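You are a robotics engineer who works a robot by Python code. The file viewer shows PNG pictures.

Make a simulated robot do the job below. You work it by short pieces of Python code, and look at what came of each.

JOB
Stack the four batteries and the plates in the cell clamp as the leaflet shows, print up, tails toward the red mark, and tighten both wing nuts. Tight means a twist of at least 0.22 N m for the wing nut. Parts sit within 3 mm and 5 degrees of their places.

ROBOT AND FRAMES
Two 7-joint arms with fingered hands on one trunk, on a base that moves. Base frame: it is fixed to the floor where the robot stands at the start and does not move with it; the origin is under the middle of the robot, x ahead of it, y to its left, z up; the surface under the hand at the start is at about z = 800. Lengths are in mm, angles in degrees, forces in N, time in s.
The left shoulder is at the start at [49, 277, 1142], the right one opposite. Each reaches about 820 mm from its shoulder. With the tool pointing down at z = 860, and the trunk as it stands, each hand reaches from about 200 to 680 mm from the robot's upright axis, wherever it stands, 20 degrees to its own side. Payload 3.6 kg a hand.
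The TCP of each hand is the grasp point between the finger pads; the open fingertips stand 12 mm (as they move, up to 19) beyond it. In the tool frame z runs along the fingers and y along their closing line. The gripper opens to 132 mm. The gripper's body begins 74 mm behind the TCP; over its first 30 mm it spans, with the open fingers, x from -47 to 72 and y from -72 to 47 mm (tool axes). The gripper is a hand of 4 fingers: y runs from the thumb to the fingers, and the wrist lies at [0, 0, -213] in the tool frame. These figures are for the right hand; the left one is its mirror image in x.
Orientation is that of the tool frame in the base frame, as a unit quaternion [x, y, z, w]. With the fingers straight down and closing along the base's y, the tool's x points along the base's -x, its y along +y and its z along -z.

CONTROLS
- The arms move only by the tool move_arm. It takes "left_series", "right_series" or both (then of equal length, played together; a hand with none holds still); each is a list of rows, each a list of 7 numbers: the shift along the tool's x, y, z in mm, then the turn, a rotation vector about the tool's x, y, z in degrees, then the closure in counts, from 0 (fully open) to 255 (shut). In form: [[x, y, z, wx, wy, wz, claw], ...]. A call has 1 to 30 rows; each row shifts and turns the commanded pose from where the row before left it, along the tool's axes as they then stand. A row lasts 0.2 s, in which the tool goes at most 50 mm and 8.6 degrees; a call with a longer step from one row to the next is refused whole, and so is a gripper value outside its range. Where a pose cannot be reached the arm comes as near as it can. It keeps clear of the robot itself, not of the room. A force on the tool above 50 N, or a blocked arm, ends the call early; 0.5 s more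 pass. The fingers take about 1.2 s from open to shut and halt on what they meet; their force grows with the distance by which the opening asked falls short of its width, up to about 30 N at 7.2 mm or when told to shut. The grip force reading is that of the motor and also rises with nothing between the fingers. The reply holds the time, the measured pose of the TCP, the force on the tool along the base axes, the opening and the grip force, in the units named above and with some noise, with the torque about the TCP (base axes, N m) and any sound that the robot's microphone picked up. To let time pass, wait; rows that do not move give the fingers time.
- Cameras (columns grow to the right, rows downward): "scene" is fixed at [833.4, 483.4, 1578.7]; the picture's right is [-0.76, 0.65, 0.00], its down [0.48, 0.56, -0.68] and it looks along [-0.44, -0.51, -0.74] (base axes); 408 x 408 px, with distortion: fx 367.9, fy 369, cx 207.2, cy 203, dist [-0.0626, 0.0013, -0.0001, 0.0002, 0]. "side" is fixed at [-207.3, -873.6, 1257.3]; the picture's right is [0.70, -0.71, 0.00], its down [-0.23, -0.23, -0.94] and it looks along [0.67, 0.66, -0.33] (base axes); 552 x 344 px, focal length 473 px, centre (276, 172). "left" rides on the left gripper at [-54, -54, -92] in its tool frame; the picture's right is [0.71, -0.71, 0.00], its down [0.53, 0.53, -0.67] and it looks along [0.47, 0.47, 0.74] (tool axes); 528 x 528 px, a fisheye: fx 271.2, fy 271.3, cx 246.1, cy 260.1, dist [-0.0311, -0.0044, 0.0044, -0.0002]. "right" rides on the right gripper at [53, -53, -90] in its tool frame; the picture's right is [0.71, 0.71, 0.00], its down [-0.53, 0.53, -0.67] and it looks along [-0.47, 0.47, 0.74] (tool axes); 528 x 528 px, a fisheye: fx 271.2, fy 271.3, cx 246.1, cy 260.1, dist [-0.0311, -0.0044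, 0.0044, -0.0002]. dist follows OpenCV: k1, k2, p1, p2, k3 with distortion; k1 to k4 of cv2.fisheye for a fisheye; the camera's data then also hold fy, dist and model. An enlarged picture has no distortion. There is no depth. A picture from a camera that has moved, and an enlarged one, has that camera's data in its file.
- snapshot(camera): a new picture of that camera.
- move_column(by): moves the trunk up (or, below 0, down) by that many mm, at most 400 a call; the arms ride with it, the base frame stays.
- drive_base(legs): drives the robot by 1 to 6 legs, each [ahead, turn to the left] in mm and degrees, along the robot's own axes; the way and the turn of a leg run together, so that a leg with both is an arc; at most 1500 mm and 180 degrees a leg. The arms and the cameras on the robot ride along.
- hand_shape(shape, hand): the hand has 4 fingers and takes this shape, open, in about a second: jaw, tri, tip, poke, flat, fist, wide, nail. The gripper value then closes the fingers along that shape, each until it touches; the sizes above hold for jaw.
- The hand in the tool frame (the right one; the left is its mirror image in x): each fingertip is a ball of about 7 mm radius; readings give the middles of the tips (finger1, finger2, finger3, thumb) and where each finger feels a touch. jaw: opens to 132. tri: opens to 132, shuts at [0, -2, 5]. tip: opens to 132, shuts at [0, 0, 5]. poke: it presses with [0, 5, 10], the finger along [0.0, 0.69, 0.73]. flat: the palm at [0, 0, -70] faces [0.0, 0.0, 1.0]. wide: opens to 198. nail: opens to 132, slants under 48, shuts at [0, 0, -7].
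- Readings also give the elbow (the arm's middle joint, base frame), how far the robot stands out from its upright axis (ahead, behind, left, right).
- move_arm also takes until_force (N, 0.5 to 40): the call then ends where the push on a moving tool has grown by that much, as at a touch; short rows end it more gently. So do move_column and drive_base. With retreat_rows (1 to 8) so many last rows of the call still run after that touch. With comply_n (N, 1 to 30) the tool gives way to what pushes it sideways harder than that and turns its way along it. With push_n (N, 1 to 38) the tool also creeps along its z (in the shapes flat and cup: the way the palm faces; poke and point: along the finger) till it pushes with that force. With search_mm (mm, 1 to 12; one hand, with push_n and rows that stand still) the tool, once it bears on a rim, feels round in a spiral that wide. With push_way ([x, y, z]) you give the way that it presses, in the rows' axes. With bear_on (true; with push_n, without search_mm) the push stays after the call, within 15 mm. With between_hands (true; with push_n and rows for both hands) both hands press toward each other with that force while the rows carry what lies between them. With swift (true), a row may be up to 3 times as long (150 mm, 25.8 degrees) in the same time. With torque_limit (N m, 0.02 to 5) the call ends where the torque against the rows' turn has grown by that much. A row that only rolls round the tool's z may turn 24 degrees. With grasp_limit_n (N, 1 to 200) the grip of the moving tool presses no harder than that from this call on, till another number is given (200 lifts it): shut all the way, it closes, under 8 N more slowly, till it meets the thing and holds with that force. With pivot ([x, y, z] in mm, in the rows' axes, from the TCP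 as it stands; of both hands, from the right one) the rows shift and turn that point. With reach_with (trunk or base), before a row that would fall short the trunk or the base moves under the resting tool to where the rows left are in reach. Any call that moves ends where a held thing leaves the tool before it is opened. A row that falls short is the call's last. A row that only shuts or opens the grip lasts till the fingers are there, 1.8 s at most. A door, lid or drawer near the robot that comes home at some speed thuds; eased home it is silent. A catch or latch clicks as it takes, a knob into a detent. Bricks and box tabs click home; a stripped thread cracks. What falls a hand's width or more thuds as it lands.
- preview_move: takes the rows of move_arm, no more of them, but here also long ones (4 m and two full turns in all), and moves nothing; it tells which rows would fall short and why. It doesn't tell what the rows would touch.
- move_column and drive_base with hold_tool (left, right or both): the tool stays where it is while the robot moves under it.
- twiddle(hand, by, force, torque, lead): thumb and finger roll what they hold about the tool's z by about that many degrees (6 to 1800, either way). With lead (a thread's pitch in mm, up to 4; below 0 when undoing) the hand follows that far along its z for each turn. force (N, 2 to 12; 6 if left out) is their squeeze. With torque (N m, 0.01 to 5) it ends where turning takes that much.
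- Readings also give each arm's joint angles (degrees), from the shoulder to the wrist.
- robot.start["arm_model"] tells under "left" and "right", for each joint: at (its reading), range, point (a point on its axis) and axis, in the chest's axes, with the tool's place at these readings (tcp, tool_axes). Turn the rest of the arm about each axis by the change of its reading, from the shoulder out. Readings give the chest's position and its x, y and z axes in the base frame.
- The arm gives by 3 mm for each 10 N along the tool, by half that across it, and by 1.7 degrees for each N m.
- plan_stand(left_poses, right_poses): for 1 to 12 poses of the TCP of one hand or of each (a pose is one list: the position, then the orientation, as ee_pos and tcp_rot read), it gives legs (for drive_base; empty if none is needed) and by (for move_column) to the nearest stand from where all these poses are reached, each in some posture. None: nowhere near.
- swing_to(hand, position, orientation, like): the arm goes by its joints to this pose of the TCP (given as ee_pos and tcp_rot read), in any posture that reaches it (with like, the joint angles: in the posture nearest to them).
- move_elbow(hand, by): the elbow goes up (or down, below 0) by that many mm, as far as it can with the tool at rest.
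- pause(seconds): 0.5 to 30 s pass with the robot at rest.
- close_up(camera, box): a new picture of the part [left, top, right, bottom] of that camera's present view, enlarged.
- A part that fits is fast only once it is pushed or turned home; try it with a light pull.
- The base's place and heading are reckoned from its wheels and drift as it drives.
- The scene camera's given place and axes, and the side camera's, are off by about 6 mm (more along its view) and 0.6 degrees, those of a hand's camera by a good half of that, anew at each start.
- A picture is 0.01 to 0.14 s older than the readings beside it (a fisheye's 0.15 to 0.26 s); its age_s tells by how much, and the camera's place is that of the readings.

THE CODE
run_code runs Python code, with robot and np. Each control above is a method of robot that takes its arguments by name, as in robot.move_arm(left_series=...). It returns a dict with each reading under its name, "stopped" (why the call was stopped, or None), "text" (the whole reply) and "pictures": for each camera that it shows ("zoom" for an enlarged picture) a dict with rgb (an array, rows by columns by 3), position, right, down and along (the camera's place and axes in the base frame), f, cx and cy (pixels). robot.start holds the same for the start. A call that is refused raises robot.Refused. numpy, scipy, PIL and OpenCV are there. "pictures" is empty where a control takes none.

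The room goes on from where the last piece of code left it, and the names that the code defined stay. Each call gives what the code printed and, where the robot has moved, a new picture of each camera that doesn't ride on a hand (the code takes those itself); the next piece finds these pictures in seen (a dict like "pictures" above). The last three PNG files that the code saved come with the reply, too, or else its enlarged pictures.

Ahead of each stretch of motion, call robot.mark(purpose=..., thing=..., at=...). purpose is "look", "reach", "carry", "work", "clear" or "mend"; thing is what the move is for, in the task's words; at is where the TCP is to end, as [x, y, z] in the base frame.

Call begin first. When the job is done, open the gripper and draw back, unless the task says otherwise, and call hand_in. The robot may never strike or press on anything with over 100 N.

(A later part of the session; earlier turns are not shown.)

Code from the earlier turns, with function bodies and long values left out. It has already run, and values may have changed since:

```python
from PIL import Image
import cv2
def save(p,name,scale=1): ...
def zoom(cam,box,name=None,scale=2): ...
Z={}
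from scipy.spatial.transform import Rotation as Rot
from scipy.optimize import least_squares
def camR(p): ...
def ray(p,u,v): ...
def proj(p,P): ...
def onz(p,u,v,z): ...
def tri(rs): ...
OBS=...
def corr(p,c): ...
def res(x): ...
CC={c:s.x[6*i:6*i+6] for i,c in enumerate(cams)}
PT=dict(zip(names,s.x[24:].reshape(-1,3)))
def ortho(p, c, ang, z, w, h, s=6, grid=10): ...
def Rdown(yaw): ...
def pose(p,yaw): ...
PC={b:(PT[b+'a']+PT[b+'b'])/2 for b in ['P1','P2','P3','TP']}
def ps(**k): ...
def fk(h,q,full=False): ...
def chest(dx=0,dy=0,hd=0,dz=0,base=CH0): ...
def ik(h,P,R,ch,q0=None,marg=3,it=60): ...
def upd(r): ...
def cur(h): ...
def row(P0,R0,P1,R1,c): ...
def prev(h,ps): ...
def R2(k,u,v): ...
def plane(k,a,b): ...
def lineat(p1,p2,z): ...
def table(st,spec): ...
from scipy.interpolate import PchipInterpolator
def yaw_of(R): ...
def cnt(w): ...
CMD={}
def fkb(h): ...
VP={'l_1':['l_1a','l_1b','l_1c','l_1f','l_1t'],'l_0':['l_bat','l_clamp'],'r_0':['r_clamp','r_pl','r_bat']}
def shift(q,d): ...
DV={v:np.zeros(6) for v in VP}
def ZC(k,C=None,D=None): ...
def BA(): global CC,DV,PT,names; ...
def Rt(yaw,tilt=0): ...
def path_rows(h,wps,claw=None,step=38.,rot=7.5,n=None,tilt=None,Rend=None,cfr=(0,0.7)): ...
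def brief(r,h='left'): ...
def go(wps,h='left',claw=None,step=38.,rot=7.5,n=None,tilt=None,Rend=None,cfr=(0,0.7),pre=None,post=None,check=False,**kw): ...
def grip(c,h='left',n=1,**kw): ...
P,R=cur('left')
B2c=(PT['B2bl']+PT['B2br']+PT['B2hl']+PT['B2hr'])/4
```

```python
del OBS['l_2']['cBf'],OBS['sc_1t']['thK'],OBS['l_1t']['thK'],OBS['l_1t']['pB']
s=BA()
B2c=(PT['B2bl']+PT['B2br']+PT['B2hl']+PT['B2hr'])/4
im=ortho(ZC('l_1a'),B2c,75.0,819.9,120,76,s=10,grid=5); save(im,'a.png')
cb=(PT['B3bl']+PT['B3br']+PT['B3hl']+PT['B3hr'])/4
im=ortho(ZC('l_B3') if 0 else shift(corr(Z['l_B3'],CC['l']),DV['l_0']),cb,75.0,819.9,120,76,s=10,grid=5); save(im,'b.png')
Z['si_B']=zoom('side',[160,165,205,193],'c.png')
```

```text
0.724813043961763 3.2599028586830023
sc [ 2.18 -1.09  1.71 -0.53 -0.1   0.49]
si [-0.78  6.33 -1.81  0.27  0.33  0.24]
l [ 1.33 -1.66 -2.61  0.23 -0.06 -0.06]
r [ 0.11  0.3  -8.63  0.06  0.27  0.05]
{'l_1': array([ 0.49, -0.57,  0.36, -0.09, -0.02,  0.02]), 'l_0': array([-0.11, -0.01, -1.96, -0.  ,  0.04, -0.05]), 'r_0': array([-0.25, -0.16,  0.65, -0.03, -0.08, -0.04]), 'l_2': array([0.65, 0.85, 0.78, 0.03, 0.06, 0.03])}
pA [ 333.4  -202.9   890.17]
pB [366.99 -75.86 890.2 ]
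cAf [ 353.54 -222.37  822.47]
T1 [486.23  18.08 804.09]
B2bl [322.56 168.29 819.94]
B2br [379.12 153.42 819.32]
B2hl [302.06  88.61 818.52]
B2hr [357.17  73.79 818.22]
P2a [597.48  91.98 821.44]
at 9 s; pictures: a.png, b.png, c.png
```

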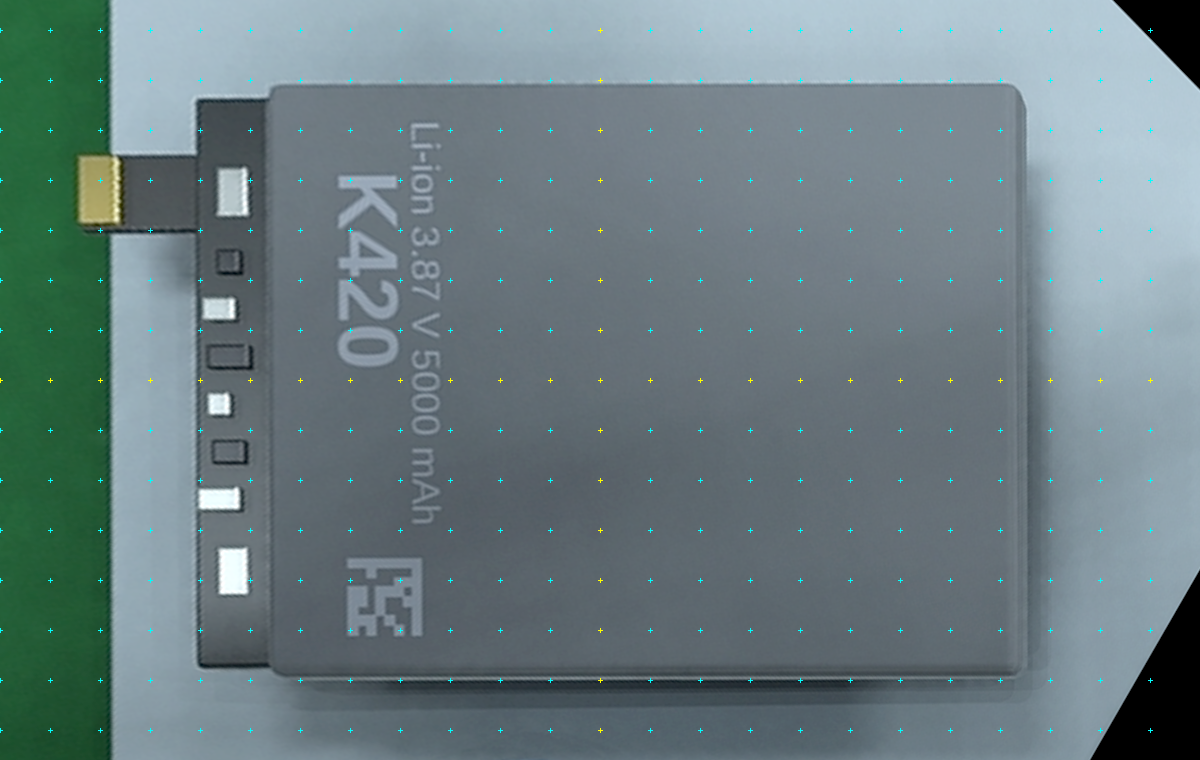

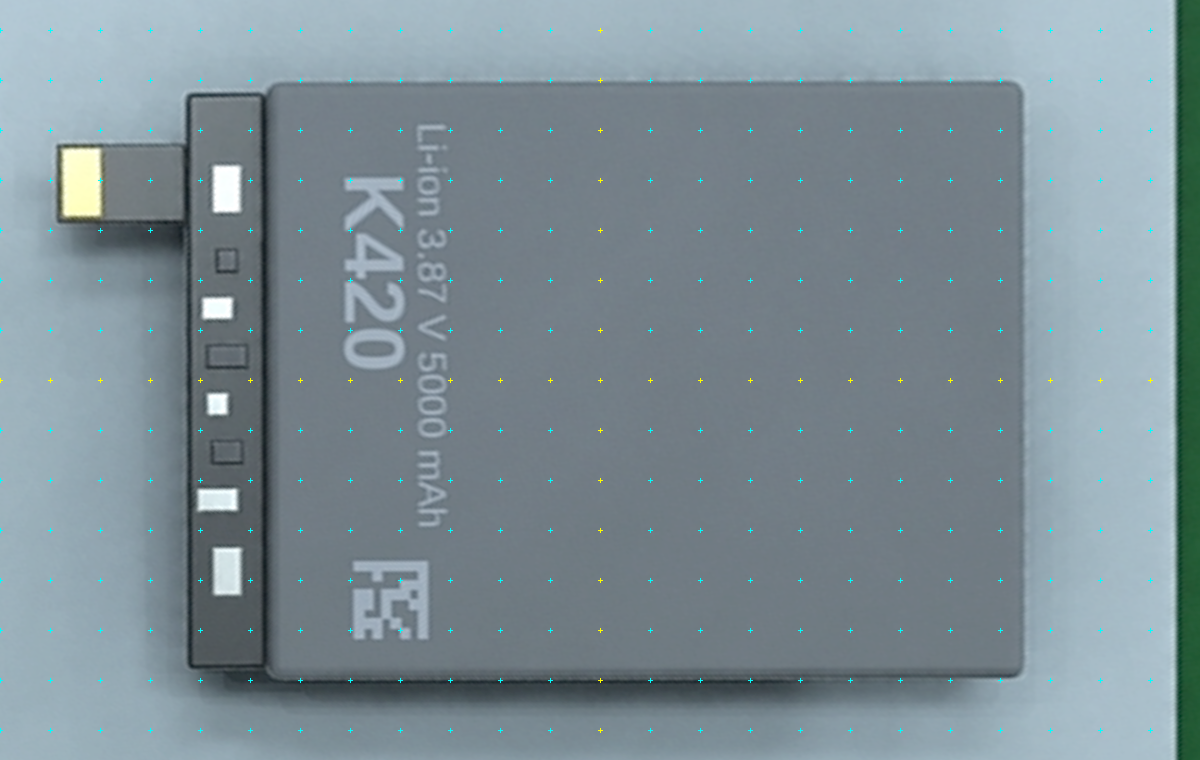

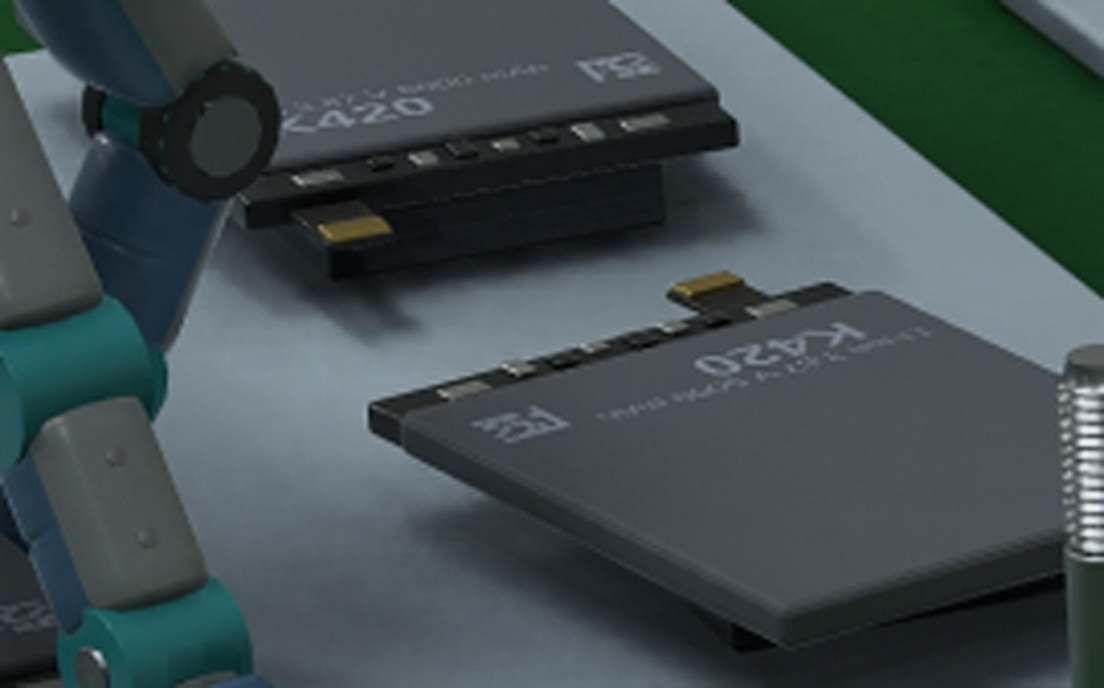

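```python
from scipy.ndimage import map_coordinates, gaussian_filter
X_,Y_,Z_=np.eye(3)
def seg(a,b,n1,n2=None,r=0,sil=False,sp=1.5,tag=0):
    a=np.array(a,float);b=np.array(b,float);L=np.linalg.norm(b-a);n=max(2,int(L/sp));t=(b-a)/L
    n2=n1 if n2 is None else n2
    return [(a+(b-a)*(i+.5)/n,t,np.array(n1,float),np.array(n2,float),r,sil,tag) for i in range(n)]
def circ(c,rad,n=24,tag=0):
    return [(np.array(c,float)+rad*np.array([np.cos(a),np.sin(a),0]),np.array([-np.sin(a),np.cos(a),0]),Z_,Z_,0,False,tag) for a in np.arange(n)*2*np.pi/n]
def rect(u0,u1,v0,v1,z,m=0.3,sp=1.,tag=0):
    return seg((u0+m,v0,z),(u1-m,v0,z),Z_,sp=sp,tag=tag)+seg((u0+m,v1,z),(u1-m,v1,z),Z_,sp=sp,tag=tag)+seg((u0,v0+m,z),(u0,v1-m,z),Z_,sp=sp,tag=tag)+seg((u1,v0+m,z),(u1,v1-m,z),Z_,sp=sp,tag=tag)
def pack(E): return dict(P=np.array([e[0] for e in E]),t=np.array([e[1] for e in E]),n1=np.array([e[2] for e in E]),n2=np.array([e[3] for e in E]),r=np.array([e[4] for e in E],float),sil=np.array([e[5] for e in E]),tag=np.array([e[6] for e in E]))
def m_bat(W=29.65,L=41.55,H=34.0,T=5.0,r=1.0,wp=28.55,zp=-0.9):
    E=[]
    for z,nz in ((-r,Z_),(-T+r,-Z_)):
        for s in (1,-1): E+=seg((-H+3,s*(W-r),z),(L-3,s*(W-r),z),nz,s*Y_,r,True,tag=1 if s>0 else 2)
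        E+=seg((L-r,-W+3,z),(L-r,W-3,z),nz,X_,r,True,tag=3)
    E+=seg((-L,-wp+1,zp),(-L,13,zp),Z_,-X_,0,True,tag=4)
    for s in (1,-1): E+=seg((-L+.5,s*wp,zp),(-H-1,s*wp,zp),Z_,s*Y_,0,True,sp=.8,tag=5)
    E+=seg((-H+r,-wp+1,-r),(-H+r,wp-1,-r),Z_,-X_,r,True,tag=6)
    return pack(E)
def m_plate(T=7.,L=79.7,W=24.75,hx=65.75,hr=5.0,holes=True,lugs=True,bottom=True):
    E=[]
    for s in (1,-1):
        for a,b in ([(-L+1,-38),(-22,22),(38,L-1)] if lugs else [(-L+1,L-1)]):
            E+=seg((a,s*W,0),(b,s*W,0),Z_,s*Y_,tag=1 if s>0 else 2)
        E+=seg((s*L,-W+1,0),(s*L,W-1,0),Z_,s*X_,tag=3 if s>0 else 4)
        if holes: E+=circ((s*hx,0,0),hr,30,tag=5 if s>0 else 6)
    return pack(E)
def posts(zs=(20,66),hx=65.75,rad=4.0):
    E=[]
    for s in (1,-1):
        for sg in (1,-1): E+=seg((s*hx,0,zs[0]),(s*hx,0,zs[1]),Z_,Z_,sg*rad,False,tag=7 if s>0 else 8)
    return E
def T4(R,p): M=np.eye(4);M[:3,:3]=R;M[:3,3]=p;return M
def Tyaw(p,a): return T4(Rot.from_euler('z',a,degrees=True).as_matrix(),p)
def pert(M,x):
    return T4(Rot.from_rotvec(np.radians(x[3:6])).as_matrix()@M[:3,:3],M[:3,3]+x[:3])
def model_pts(m,M,p):
    R=M[:3,:3];P=m['P']@R.T+M[:3,3];t=m['t']@R.T;v=p['position']-P;v/=np.linalg.norm(v,axis=1)[:,None]
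    n1=m['n1']@R.T;n2=m['n2']@R.T;f1=(n1*v).sum(1)>0;f2=(n2*v).sum(1)>0
    vis=np.where(m['sil'],f1^f2,f1|f2)
    w=np.cross(t,v);w/=np.linalg.norm(w,axis=1)[:,None]
    sg=np.where(m['sil'],np.sign((w*(n1+n2)).sum(1)),1)
    return P+w*(sg*m['r'])[:,None],t,w*sg[:,None],vis,v
def blue(rgb):
    f=rgb.astype(float); return ((f[...,2]-f[...,0])>0.33*f[...,2])&(f[...,2]>f[...,1]*0.85)&(f[...,2]>25)
def edges(m,M,p,win,mask=None):
    if '_g' not in p: p['_g']=np.stack([gaussian_filter(np.sqrt(p['rgb'][...,c].astype(float)+4),0.7) for c in range(3)],-1); p['_m']=cv2.dilate(cv2.morphologyEx(blue(p['rgb']).astype(np.uint8),cv2.MORPH_OPEN,np.ones((3,3))),np.ones((7,7)))
    P,t,w,vis,v=model_pts(m,M,p); uv=proj(p,P); d=proj(p,P+0.1*t)-uv; d/=np.linalg.norm(d,axis=1)[:,None]; n=np.stack([-d[:,1],d[:,0]],1)
    sc=((proj(p,P+0.1*w)-uv)*n).sum(1)*10; n*=np.sign(sc)[:,None]; sc=np.abs(sc)
    k=np.linspace(-1,1,41); wpx=np.maximum(win*sc,2.0)
    S=uv[:,None]+n[:,None]*(k[None]*wpx[:,None])[...,None]
    def samp(Q): return sum(np.stack([map_coordinates(p['_g'][...,c],[Q[...,1]+j*d[:,1,None]-.5,Q[...,0]+j*d[:,0,None]-.5],order=1,mode='nearest') for c in range(3)],-1) for j in(-1,0,1))/3
    G=np.linalg.norm(samp(S+.6*n[:,None])-samp(S-.6*n[:,None]),axis=-1)
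    i=np.argmax(G*(1-0.3*k**2),1); ii=np.clip(i,1,39); a=np.arange(len(i))
    g0,g1,g2=G[a,ii-1],G[a,ii],G[a,ii+1]; sub=np.clip(0.5*(g0-g2)/np.minimum(g0-2*g1+g2,-1e-9),-1,1)
    q=uv+n*((k[ii]+sub*0.05)*wpx)[:,None]; h,w_=p['rgb'].shape[:2]
    ok=vis&(i>0)&(i<40)&(g1>0.25)&(uv[:,0]>3)&(uv[:,0]<w_-3)&(uv[:,1]>3)&(uv[:,1]<h-3)&(((P-p['position'])@p['along'])>5)
    ok&=p['_m'][np.clip(uv[:,1].astype(int),0,h-1),np.clip(uv[:,0].astype(int),0,w_-1)]==0
    if mask is not None: ok&=mask(P,p)
    return ok,q,n,sc,uv
def fit(m,M,pics,prior=(9,9,9,9,9,9),wins=(3,2,1.2,.7,.5,.5),mask=None,quiet=False):
    x=np.zeros(6)
    for win in wins:
        D=[edges(m,pert(M,x),p,win,mask) for p in pics]
        def res(x):
            out=[]
            for p,(ok,q,n,sc,_) in zip(pics,D):
                P=model_pts(m,pert(M,x),p)[0][ok]; out.append(((proj(p,P)-q[ok])*n[ok]).sum(1)/np.hypot(0.35,sc[ok]*max(0.08,win*0.15)))
            return np.concatenate(out)
        def f(x):
            e=res(x); return np.r_[np.sign(e)*np.sqrt(np.log1p(e*e)),3*x/np.array(prior)]
        s=least_squares(f,x,x_scale=1.0,diff_step=None); x=s.x
    M2=pert(M,x)
    if not quiet:
        for p in pics:
            ok,q,n,sc,uv=edges(m,M2,p,.6,mask); e=((q-uv)*n).sum(1)/sc
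            print('   n',ok.sum(),'mad %.2f'%np.median(np.abs(e[ok])) if ok.any() else '',{int(t):(int((ok&(m['tag']==t)).sum()),round(float(np.median(e[ok&(m['tag']==t)])),2)) for t in np.unique(m['tag'][ok])})
    return M2
def desc(M): return 'p %s yaw %.2f tilt(u,v up) %s'%(M[:3,3],np.degrees(np.arctan2(M[1,0],M[0,0])),np.degrees(M[2,:2]))
def draw(p,items,name,scale=2):
    im=np.array(Image.fromarray(p['rgb']).resize((p['rgb'].shape[1]*scale,p['rgb'].shape[0]*scale),Image.LANCZOS))
    im=np.ascontiguousarray((255*(im/255.)**0.8).astype(np.uint8))
    for m,M,col in items:
        P,t,w,vis,v=model_pts(m,M,p)
        for u in proj(p,P[vis&(((P-p['position'])@p['along'])>5)])*scale:
            if np.all(np.abs(u)<5000): cv2.circle(im,(int(u[0]*8-4),int(u[1]*8-4)),9,col,-1,cv2.LINE_AA,3)
    save(im,name)
MB=m_bat()
M0=Tyaw(np.r_[B2c[:2],819.6],75.0)
for k in ['l_1a','l_2','l_3']:
    p=corr(Z[k],CC['l']); M=fit(MB,M0,[p],wins=(4,3,2,1.2,.7,.5,.5)); print(k,desc(M))
    if k=='l_3': draw(p,[(MB,M,(255,255,0))],'a.png')
    if k=='l_1a': draw(p,[(MB,M,(255,255,0))],'b.png')
Z['l_4']=zoom('left',[120,120,360,340]); p=corr(Z['l_4'],CC['l']); M=fit(MB,M,[p]); print(desc(M))
```

```text
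n 180 mad 0.04 {1: (46, 0.02), 2: (30, 0.01), 3: (35, -0.0), 4: (26, -0.01), 5: (7, -0.11), 6: (36, -0.01)}
l_1a p [339.82 122.25 819.91] yaw 74.98 tilt(u,v up) [0.48 0.61]
   n 190 mad 0.09 {1: (44, 0.04), 2: (46, -0.0), 3: (32, -0.01), 4: (27, -0.11), 5: (7, -0.28), 6: (34, 0.08)}
l_2 p [340.05 120.04 819.49] yaw 74.81 tilt(u,v up) [0.74 0.62]
   n 157 mad 0.03 {1: (34, 0.02), 2: (19, 0.01), 3: (35, 0.0), 4: (27, -0.05), 5: (7, -0.17), 6: (35, 0.03)}
l_3 p [338.52 120.65 820.3 ] yaw 77.75 tilt(u,v up) [0.31 0.46]
   n 161 mad 0.03 {1: (34, 0.02), 2: (24, 0.0), 3: (35, 0.0), 4: (27, -0.05), 5: (7, -0.15), 6: (34, 0.03)}
p [338.52 120.65 820.3 ] yaw 77.77 tilt(u,v up) [0.32 0.44]
at 9 s; pictures: b.png, a.png
```

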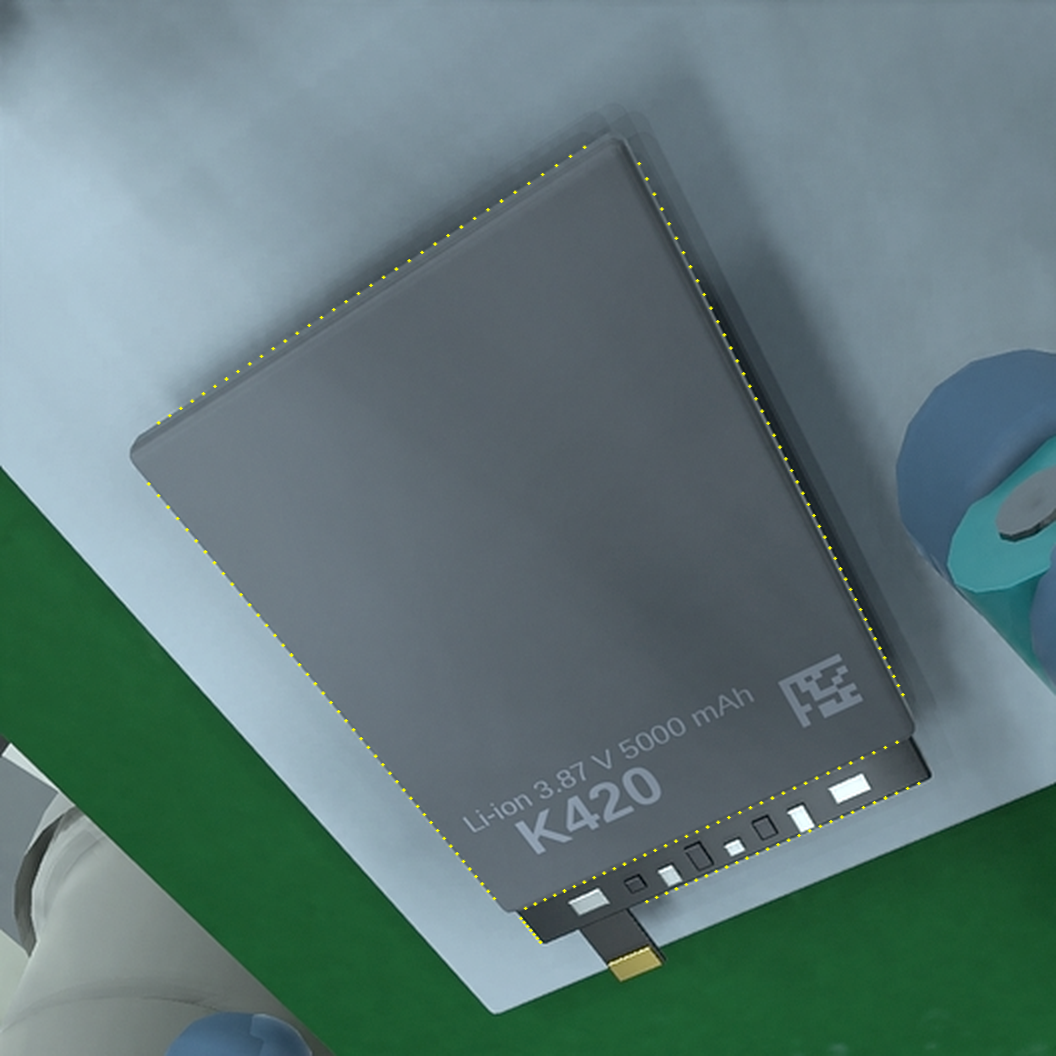

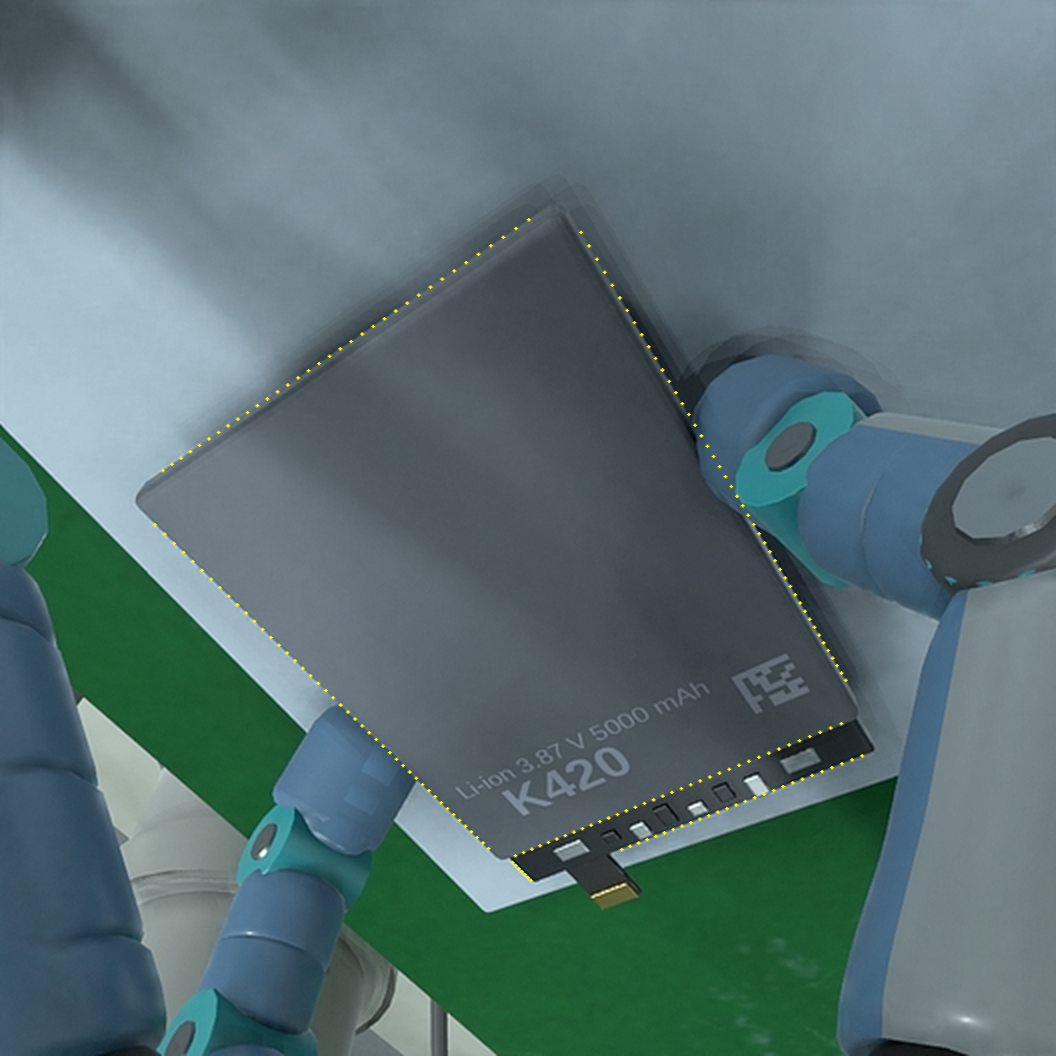

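```python
C0=(PT['pA']+PT['pB'])/2; d=PT['pB']-PT['pA']; A0=np.degrees(np.arctan2(d[1],d[0])); print(C0,A0)
robot.mark(purpose='carry',thing='first battery',at=[C0[0],C0[1],831])
P,R=cur('left')
tx,ty=C0[0]+0.9,C0[1]+1.5
go([((P[0],P[1]-2,850),180),((343,70,912),179.5),((tx-1,ty+35,922),178),((tx,ty,905),177.4),((tx,ty,878),177.4)],step=32,check=True)
Z['l_5']=robot.snapshot(camera='left')['pictures']['left']; save(Z['l_5'],'a.png',2)
Z['si_5']=zoom('side',[172,160,272,255],'b.png')
Z['sc_5']=zoom('scene',[150,130,240,220],'c.png')
```

```text
[ 350.19 -139.38  890.18] 75.18639089974816
NOT RUN: left hand would fall short: row 12 (row 12: the arm would meet the robot's body; short by 9.0 mm and 0.0 degrees; the last pose is in reach with the trunk moved by -250.0 mm; with reach_with the robot looks for a place from which the rows are in reach)
left fingertips at the last pose, as now bent (base frame): [[355.0, -53.0, 883.0], [317.0, -137.0, 872.0], [348.0, -224.0, 873.0], [386.0, -140.0, 872.0]]
at 9 s; pictures: scene, side, a.png, b.png, c.png
```

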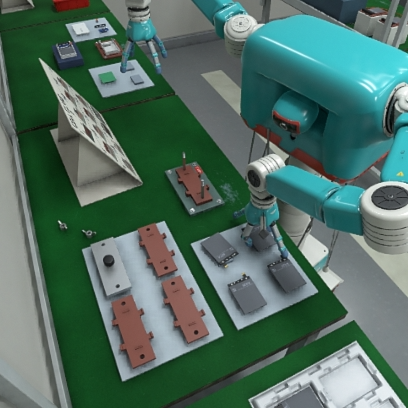

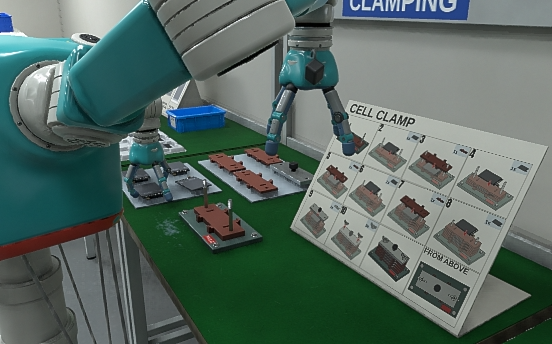

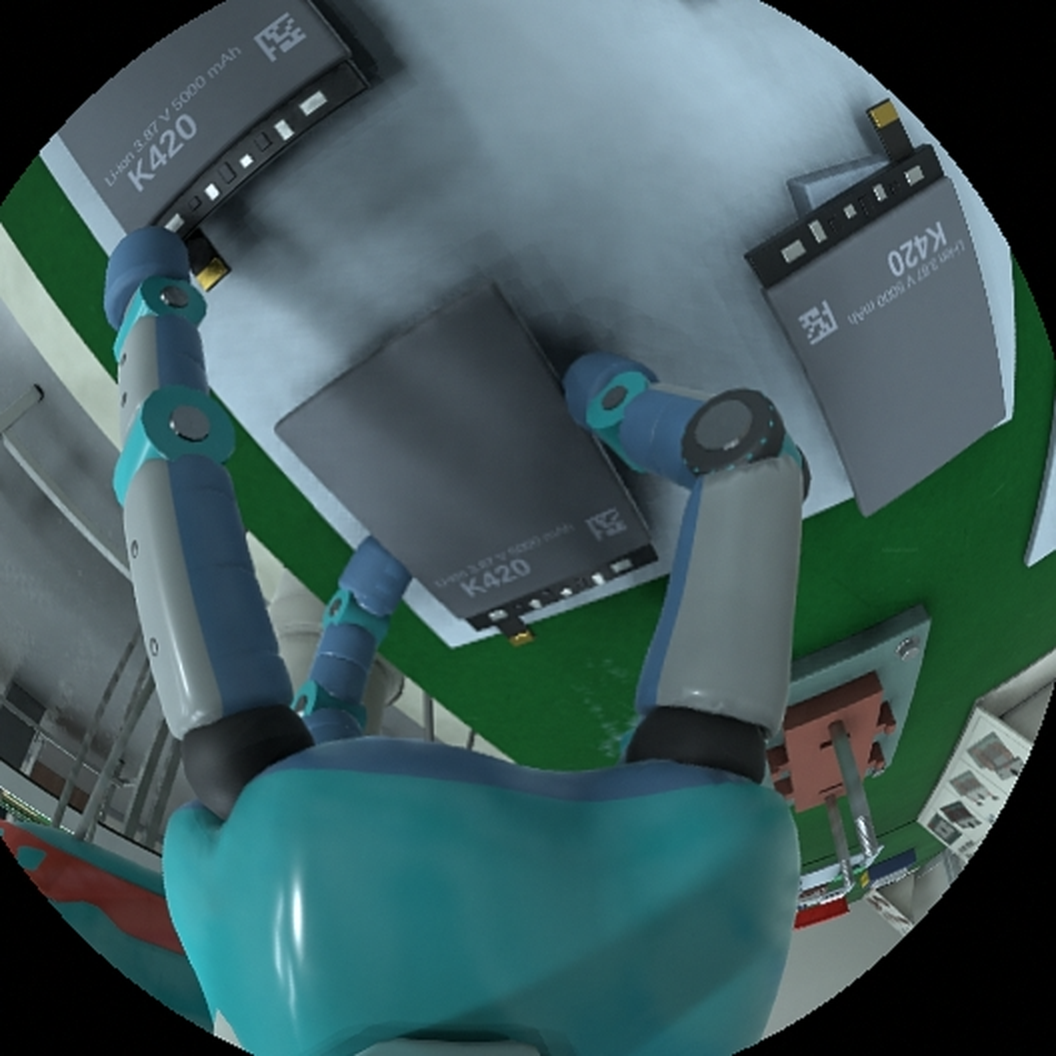

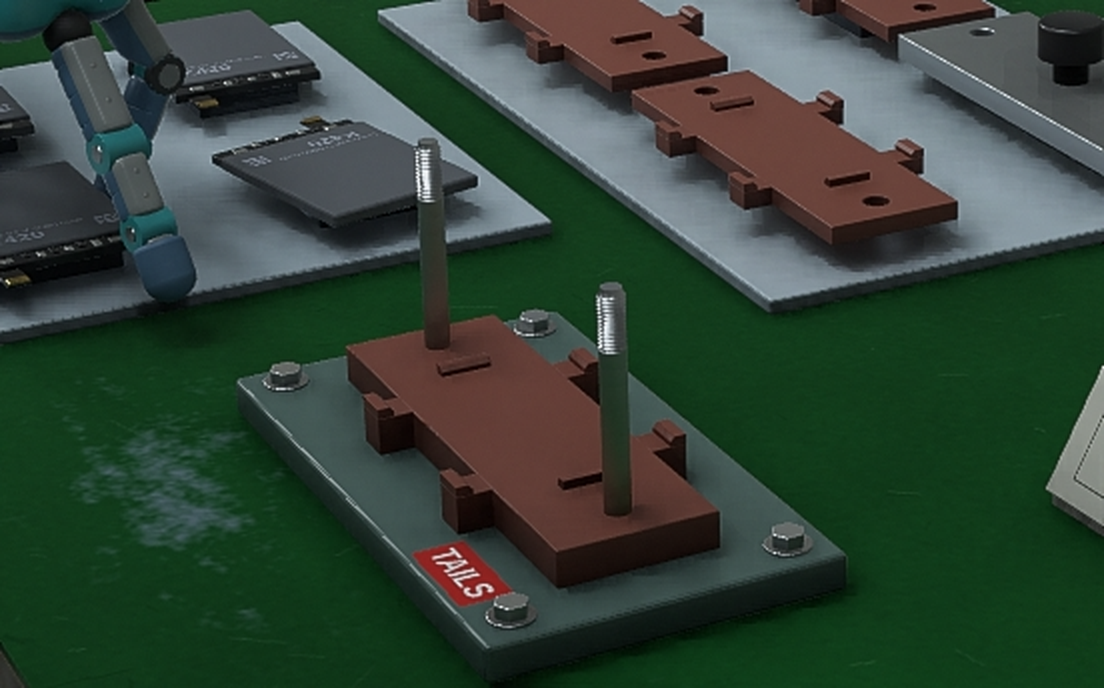

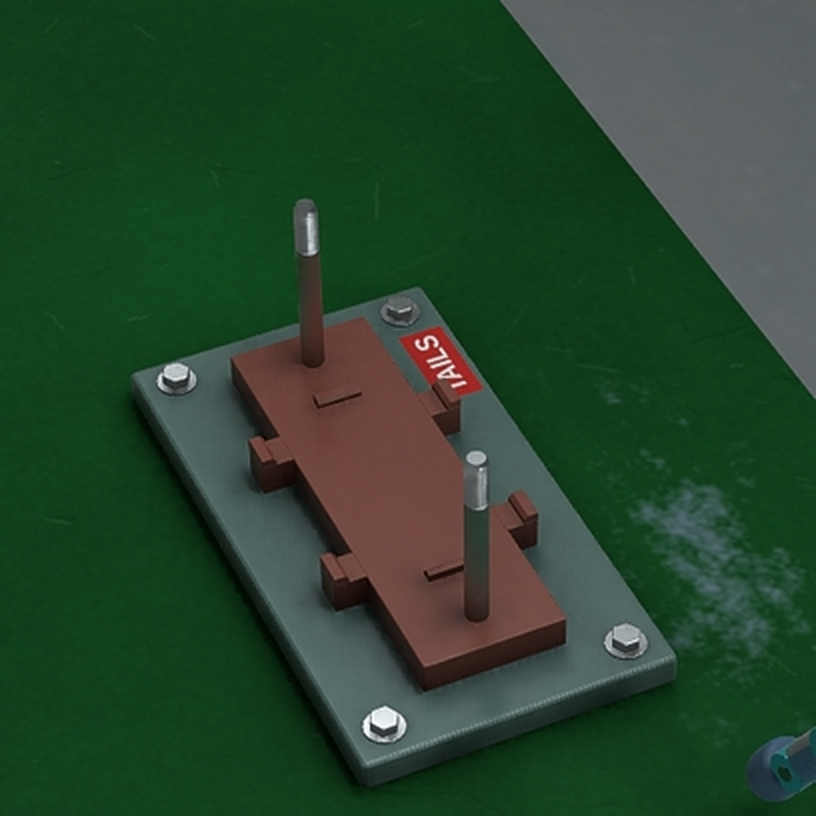

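```python
robot.mark(purpose='carry',thing='first battery',at=[C0[0],C0[1],831])
P,R=cur('left')
r=go([((P[0],P[1]-3,845),180),((342,60,920),183)],step=25,check=True)
Z['l_5']=robot.snapshot(camera='left')['pictures']['left']
r=upd(robot.drive_base(legs=[[0,-14.7]])); brief(r); CMD['left']['yaw']-=14.7; CMD['right']['yaw']-=14.7
Z['l_6']=robot.snapshot(camera='left')['pictures']['left']; save(Z['l_6'],'a.png',2)
```

```text
t 10.7 stopped None | left [341.6  59.  920. ] yaw -177.00 tilt [-0.33  3.15] F [0.6, -0.7, -0.7] M [-0.02, -0.02, 0.02] w 57.0 gf 10.2
  q [95.9, 35.3, -82.7, 114.8, -84.8, 82.2, 100.9] tips [[-75.6, 0.3, 2.7], [1.3, 34.9, 5.0], [75.2, -0.2, 4.3], [-0.3, -34.1, 5.5]] chest [10.1, 0.9, 1122.7] base [2.2, -1.6, -0.1]
  >> left_touch: [-, [1.3, 31.2, 4.2], -, [-1.1, -30.3, 5.4]]
t 12.3 stopped None | left [350.3 -21.8 918.7] yaw 168.15 tilt [0.32 3.06] F [0.2, 0.5, -0.3] M [-0.05, -0.02, 0.01] w 57.0 gf 10.5
  q [95.9, 35.3, -82.7, 114.8, -84.8, 82.2, 100.9] tips [[-75.6, 0.3, 2.7], [1.3, 34.9, 5.0], [75.2, -0.2, 4.3], [-0.3, -34.1, 5.5]] chest [11.4, 8.0, 1122.8] base [2.1, 9.7, -14.8]
  >> left_touch: [-, [0.8, 31.4, 4.8], -, [-0.7, -30.2, 4.8]]
at 12 s; pictures: scene, side, a.png
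```

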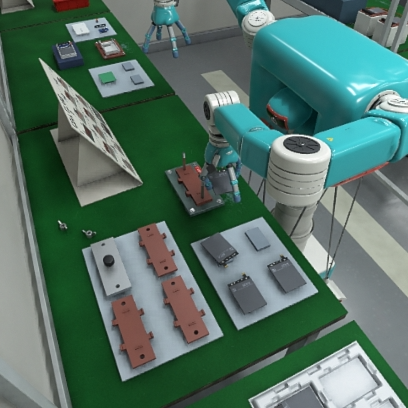

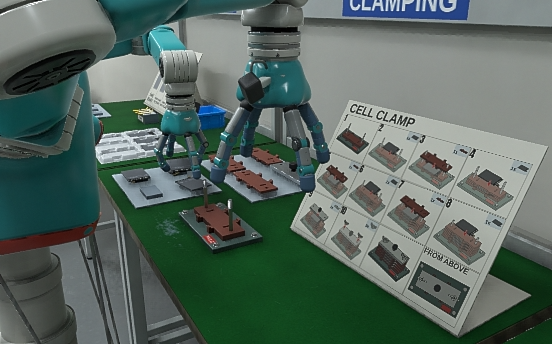

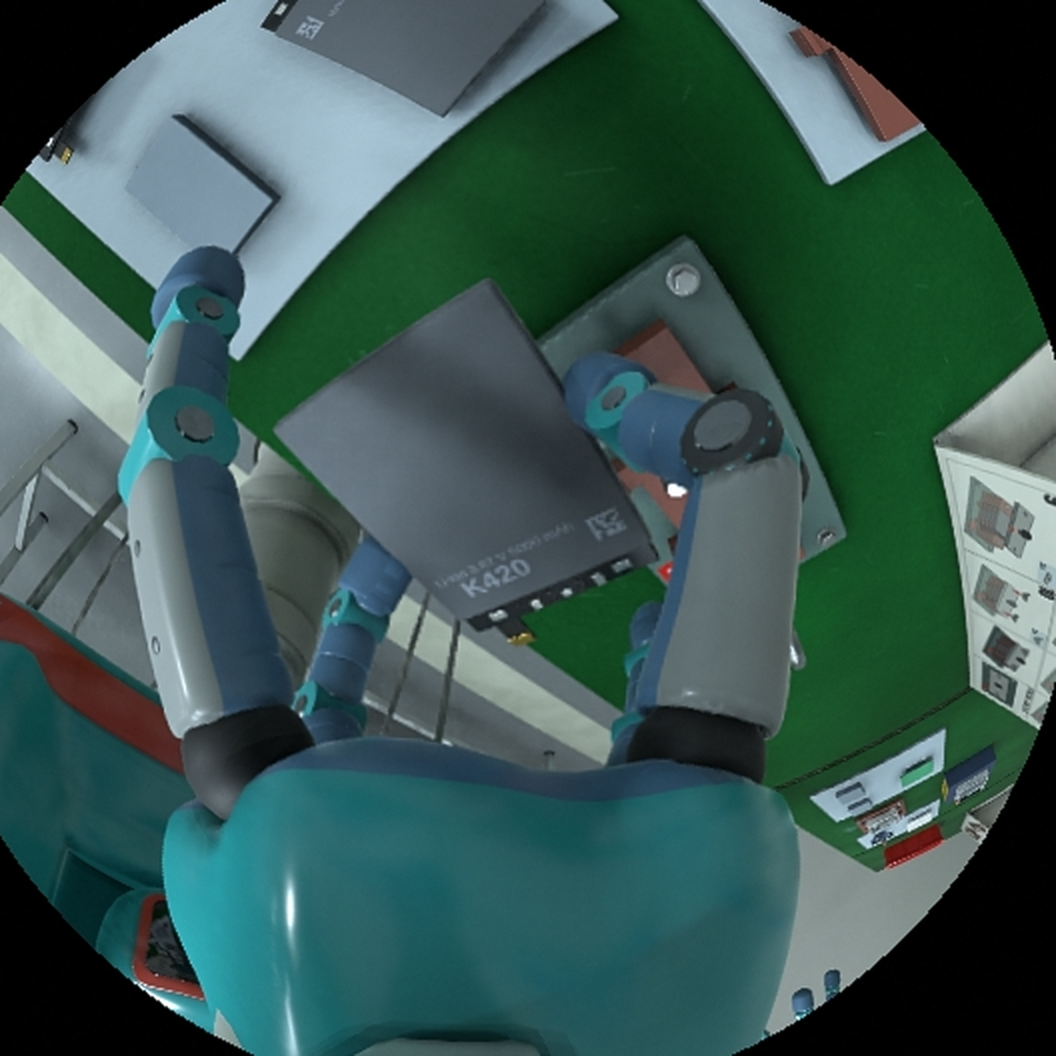

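```python
im=np.vstack([ortho(ZC('r_clamp'),C0,A0,810.5,210,120,s=5),ortho(ZC('sc_5'),C0,A0,810.5,210,120,s=5)]); save(im,'a.png')
im=np.vstack([ortho(ZC('l_clamp'),C0,A0,810.5,210,120,s=5),ortho(ZC('si_5'),C0,A0,810.5,210,120,s=5)]); save(im,'b.png')
MC0=Tyaw(np.r_[C0[:2],822.45],A0)
for n in ['bAf','bAn','bBf','bBn','pA','pB','cAf','cAn','cBf','cBn']: print(n,(np.linalg.inv(MC0)@np.r_[PT[n],1])[:3])
MP=m_plate()
# plates on the tray, from the fixed cameras
Z['sc_pl2']=zoom('scene',[125,215,195,285]);Z['sc_P2b']=zoom('scene',[150,272,222,348]);Z['sc_P3']=zoom('scene',[100,290,180,372])
for k,pk in [('P1',['sc_pl2','si_pl','r_pl']),('P2',['sc_P2','si_pl','l_bat','r_pl']),('P3',['sc_P3','si_pl','r_pl'])]:
    a,b=PT[k+'a'],PT[k+'b']; M=Tyaw((a+b)/2,np.degrees(np.arctan2(*(b-a)[1::-1])))
    M=fit(MP,M,[ZC(x) for x in pk],wins=(1.5,1,.7,.5)); print(k,desc(M)); PC[k]=M
```

```text
bAf [-87.97 -42.02  -6.29]
bAn [-87.57  41.77  -6.29]
bBf [ 87.24 -41.68  -7.5 ]
bBn [87.53 41.93 -6.86]
pA [-65.7    0.    67.72]
pB [65.7   0.   67.75]
cAf [-79.38 -24.46   0.02]
cAn [-79.35  24.75   0.1 ]
cBf [ 79.18 -24.38   0.12]
cBn [79.57 24.65  0.11]
   n 288 mad 0.11 {1: (83, 0.06), 2: (83, -0.19), 3: (31, -0.05), 4: (31, -0.03), 5: (30, -0.14), 6: (30, -0.2)}
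   n 288 mad 0.11 {1: (83, -0.06), 2: (83, -0.05), 3: (31, 0.38), 4: (31, 0.03), 5: (30, -0.27), 6: (30, -0.27)}
   n 285 mad 0.09 {1: (80, 0.05), 2: (83, 0.08), 3: (31, -0.16), 4: (31, 0.07), 5: (30, -0.62), 6: (30, -0.54)}
P1 p [567.79 -16.53 821.36] yaw 75.18 tilt(u,v up) [-0.   -0.43]
   n 288 mad 0.10 {1: (83, 0.02), 2: (83, -0.17), 3: (31, -0.05), 4: (31, -0.0), 5: (30, -0.07), 6: (30, -0.13)}
   n 288 mad 0.14 {1: (83, -0.1), 2: (83, -0.05), 3: (31, -0.03), 4: (31, -0.02), 5: (30, -0.32), 6: (30, -0.3)}
   n 179 mad 0.29 {1: (69, 0.29), 2: (30, 0.44), 3: (12, 0.4), 4: (14, -0.24), 5: (24, -0.37), 6: (30, -0.01)}
   n 280 mad 0.14 {1: (75, -0.04), 2: (83, 0.04), 3: (31, 0.6), 4: (31, 0.05), 5: (30, -0.65), 6: (30, -0.62)}
P2 p [614.03 155.77 821.39] yaw 75.20 tilt(u,v up) [ 0.07 -0.62]
   n 288 mad 0.09 {1: (83, -0.09), 2: (83, 0.11), 3: (31, -0.05), 4: (31, 0.01), 5: (30, -0.11), 6: (30, -0.18)}
   n 288 mad 0.14 {1: (83, -0.04), 2: (83, 0.13), 3: (31, -0.07), 4: (31, -0.04), 5: (30, -0.28), 6: (30, -0.33)}
   n 267 mad 0.13 {1: (83, 0.01), 2: (72, -0.03), 3: (31, 0.55), 4: (21, -0.1), 5: (30, -0.69), 6: (30, -0.65)}
P3 p [731.28 125.25 821.24] yaw 75.19 tilt(u,v up) [ 0.07 -0.56]
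at 12 s; pictures: a.png, b.png
```

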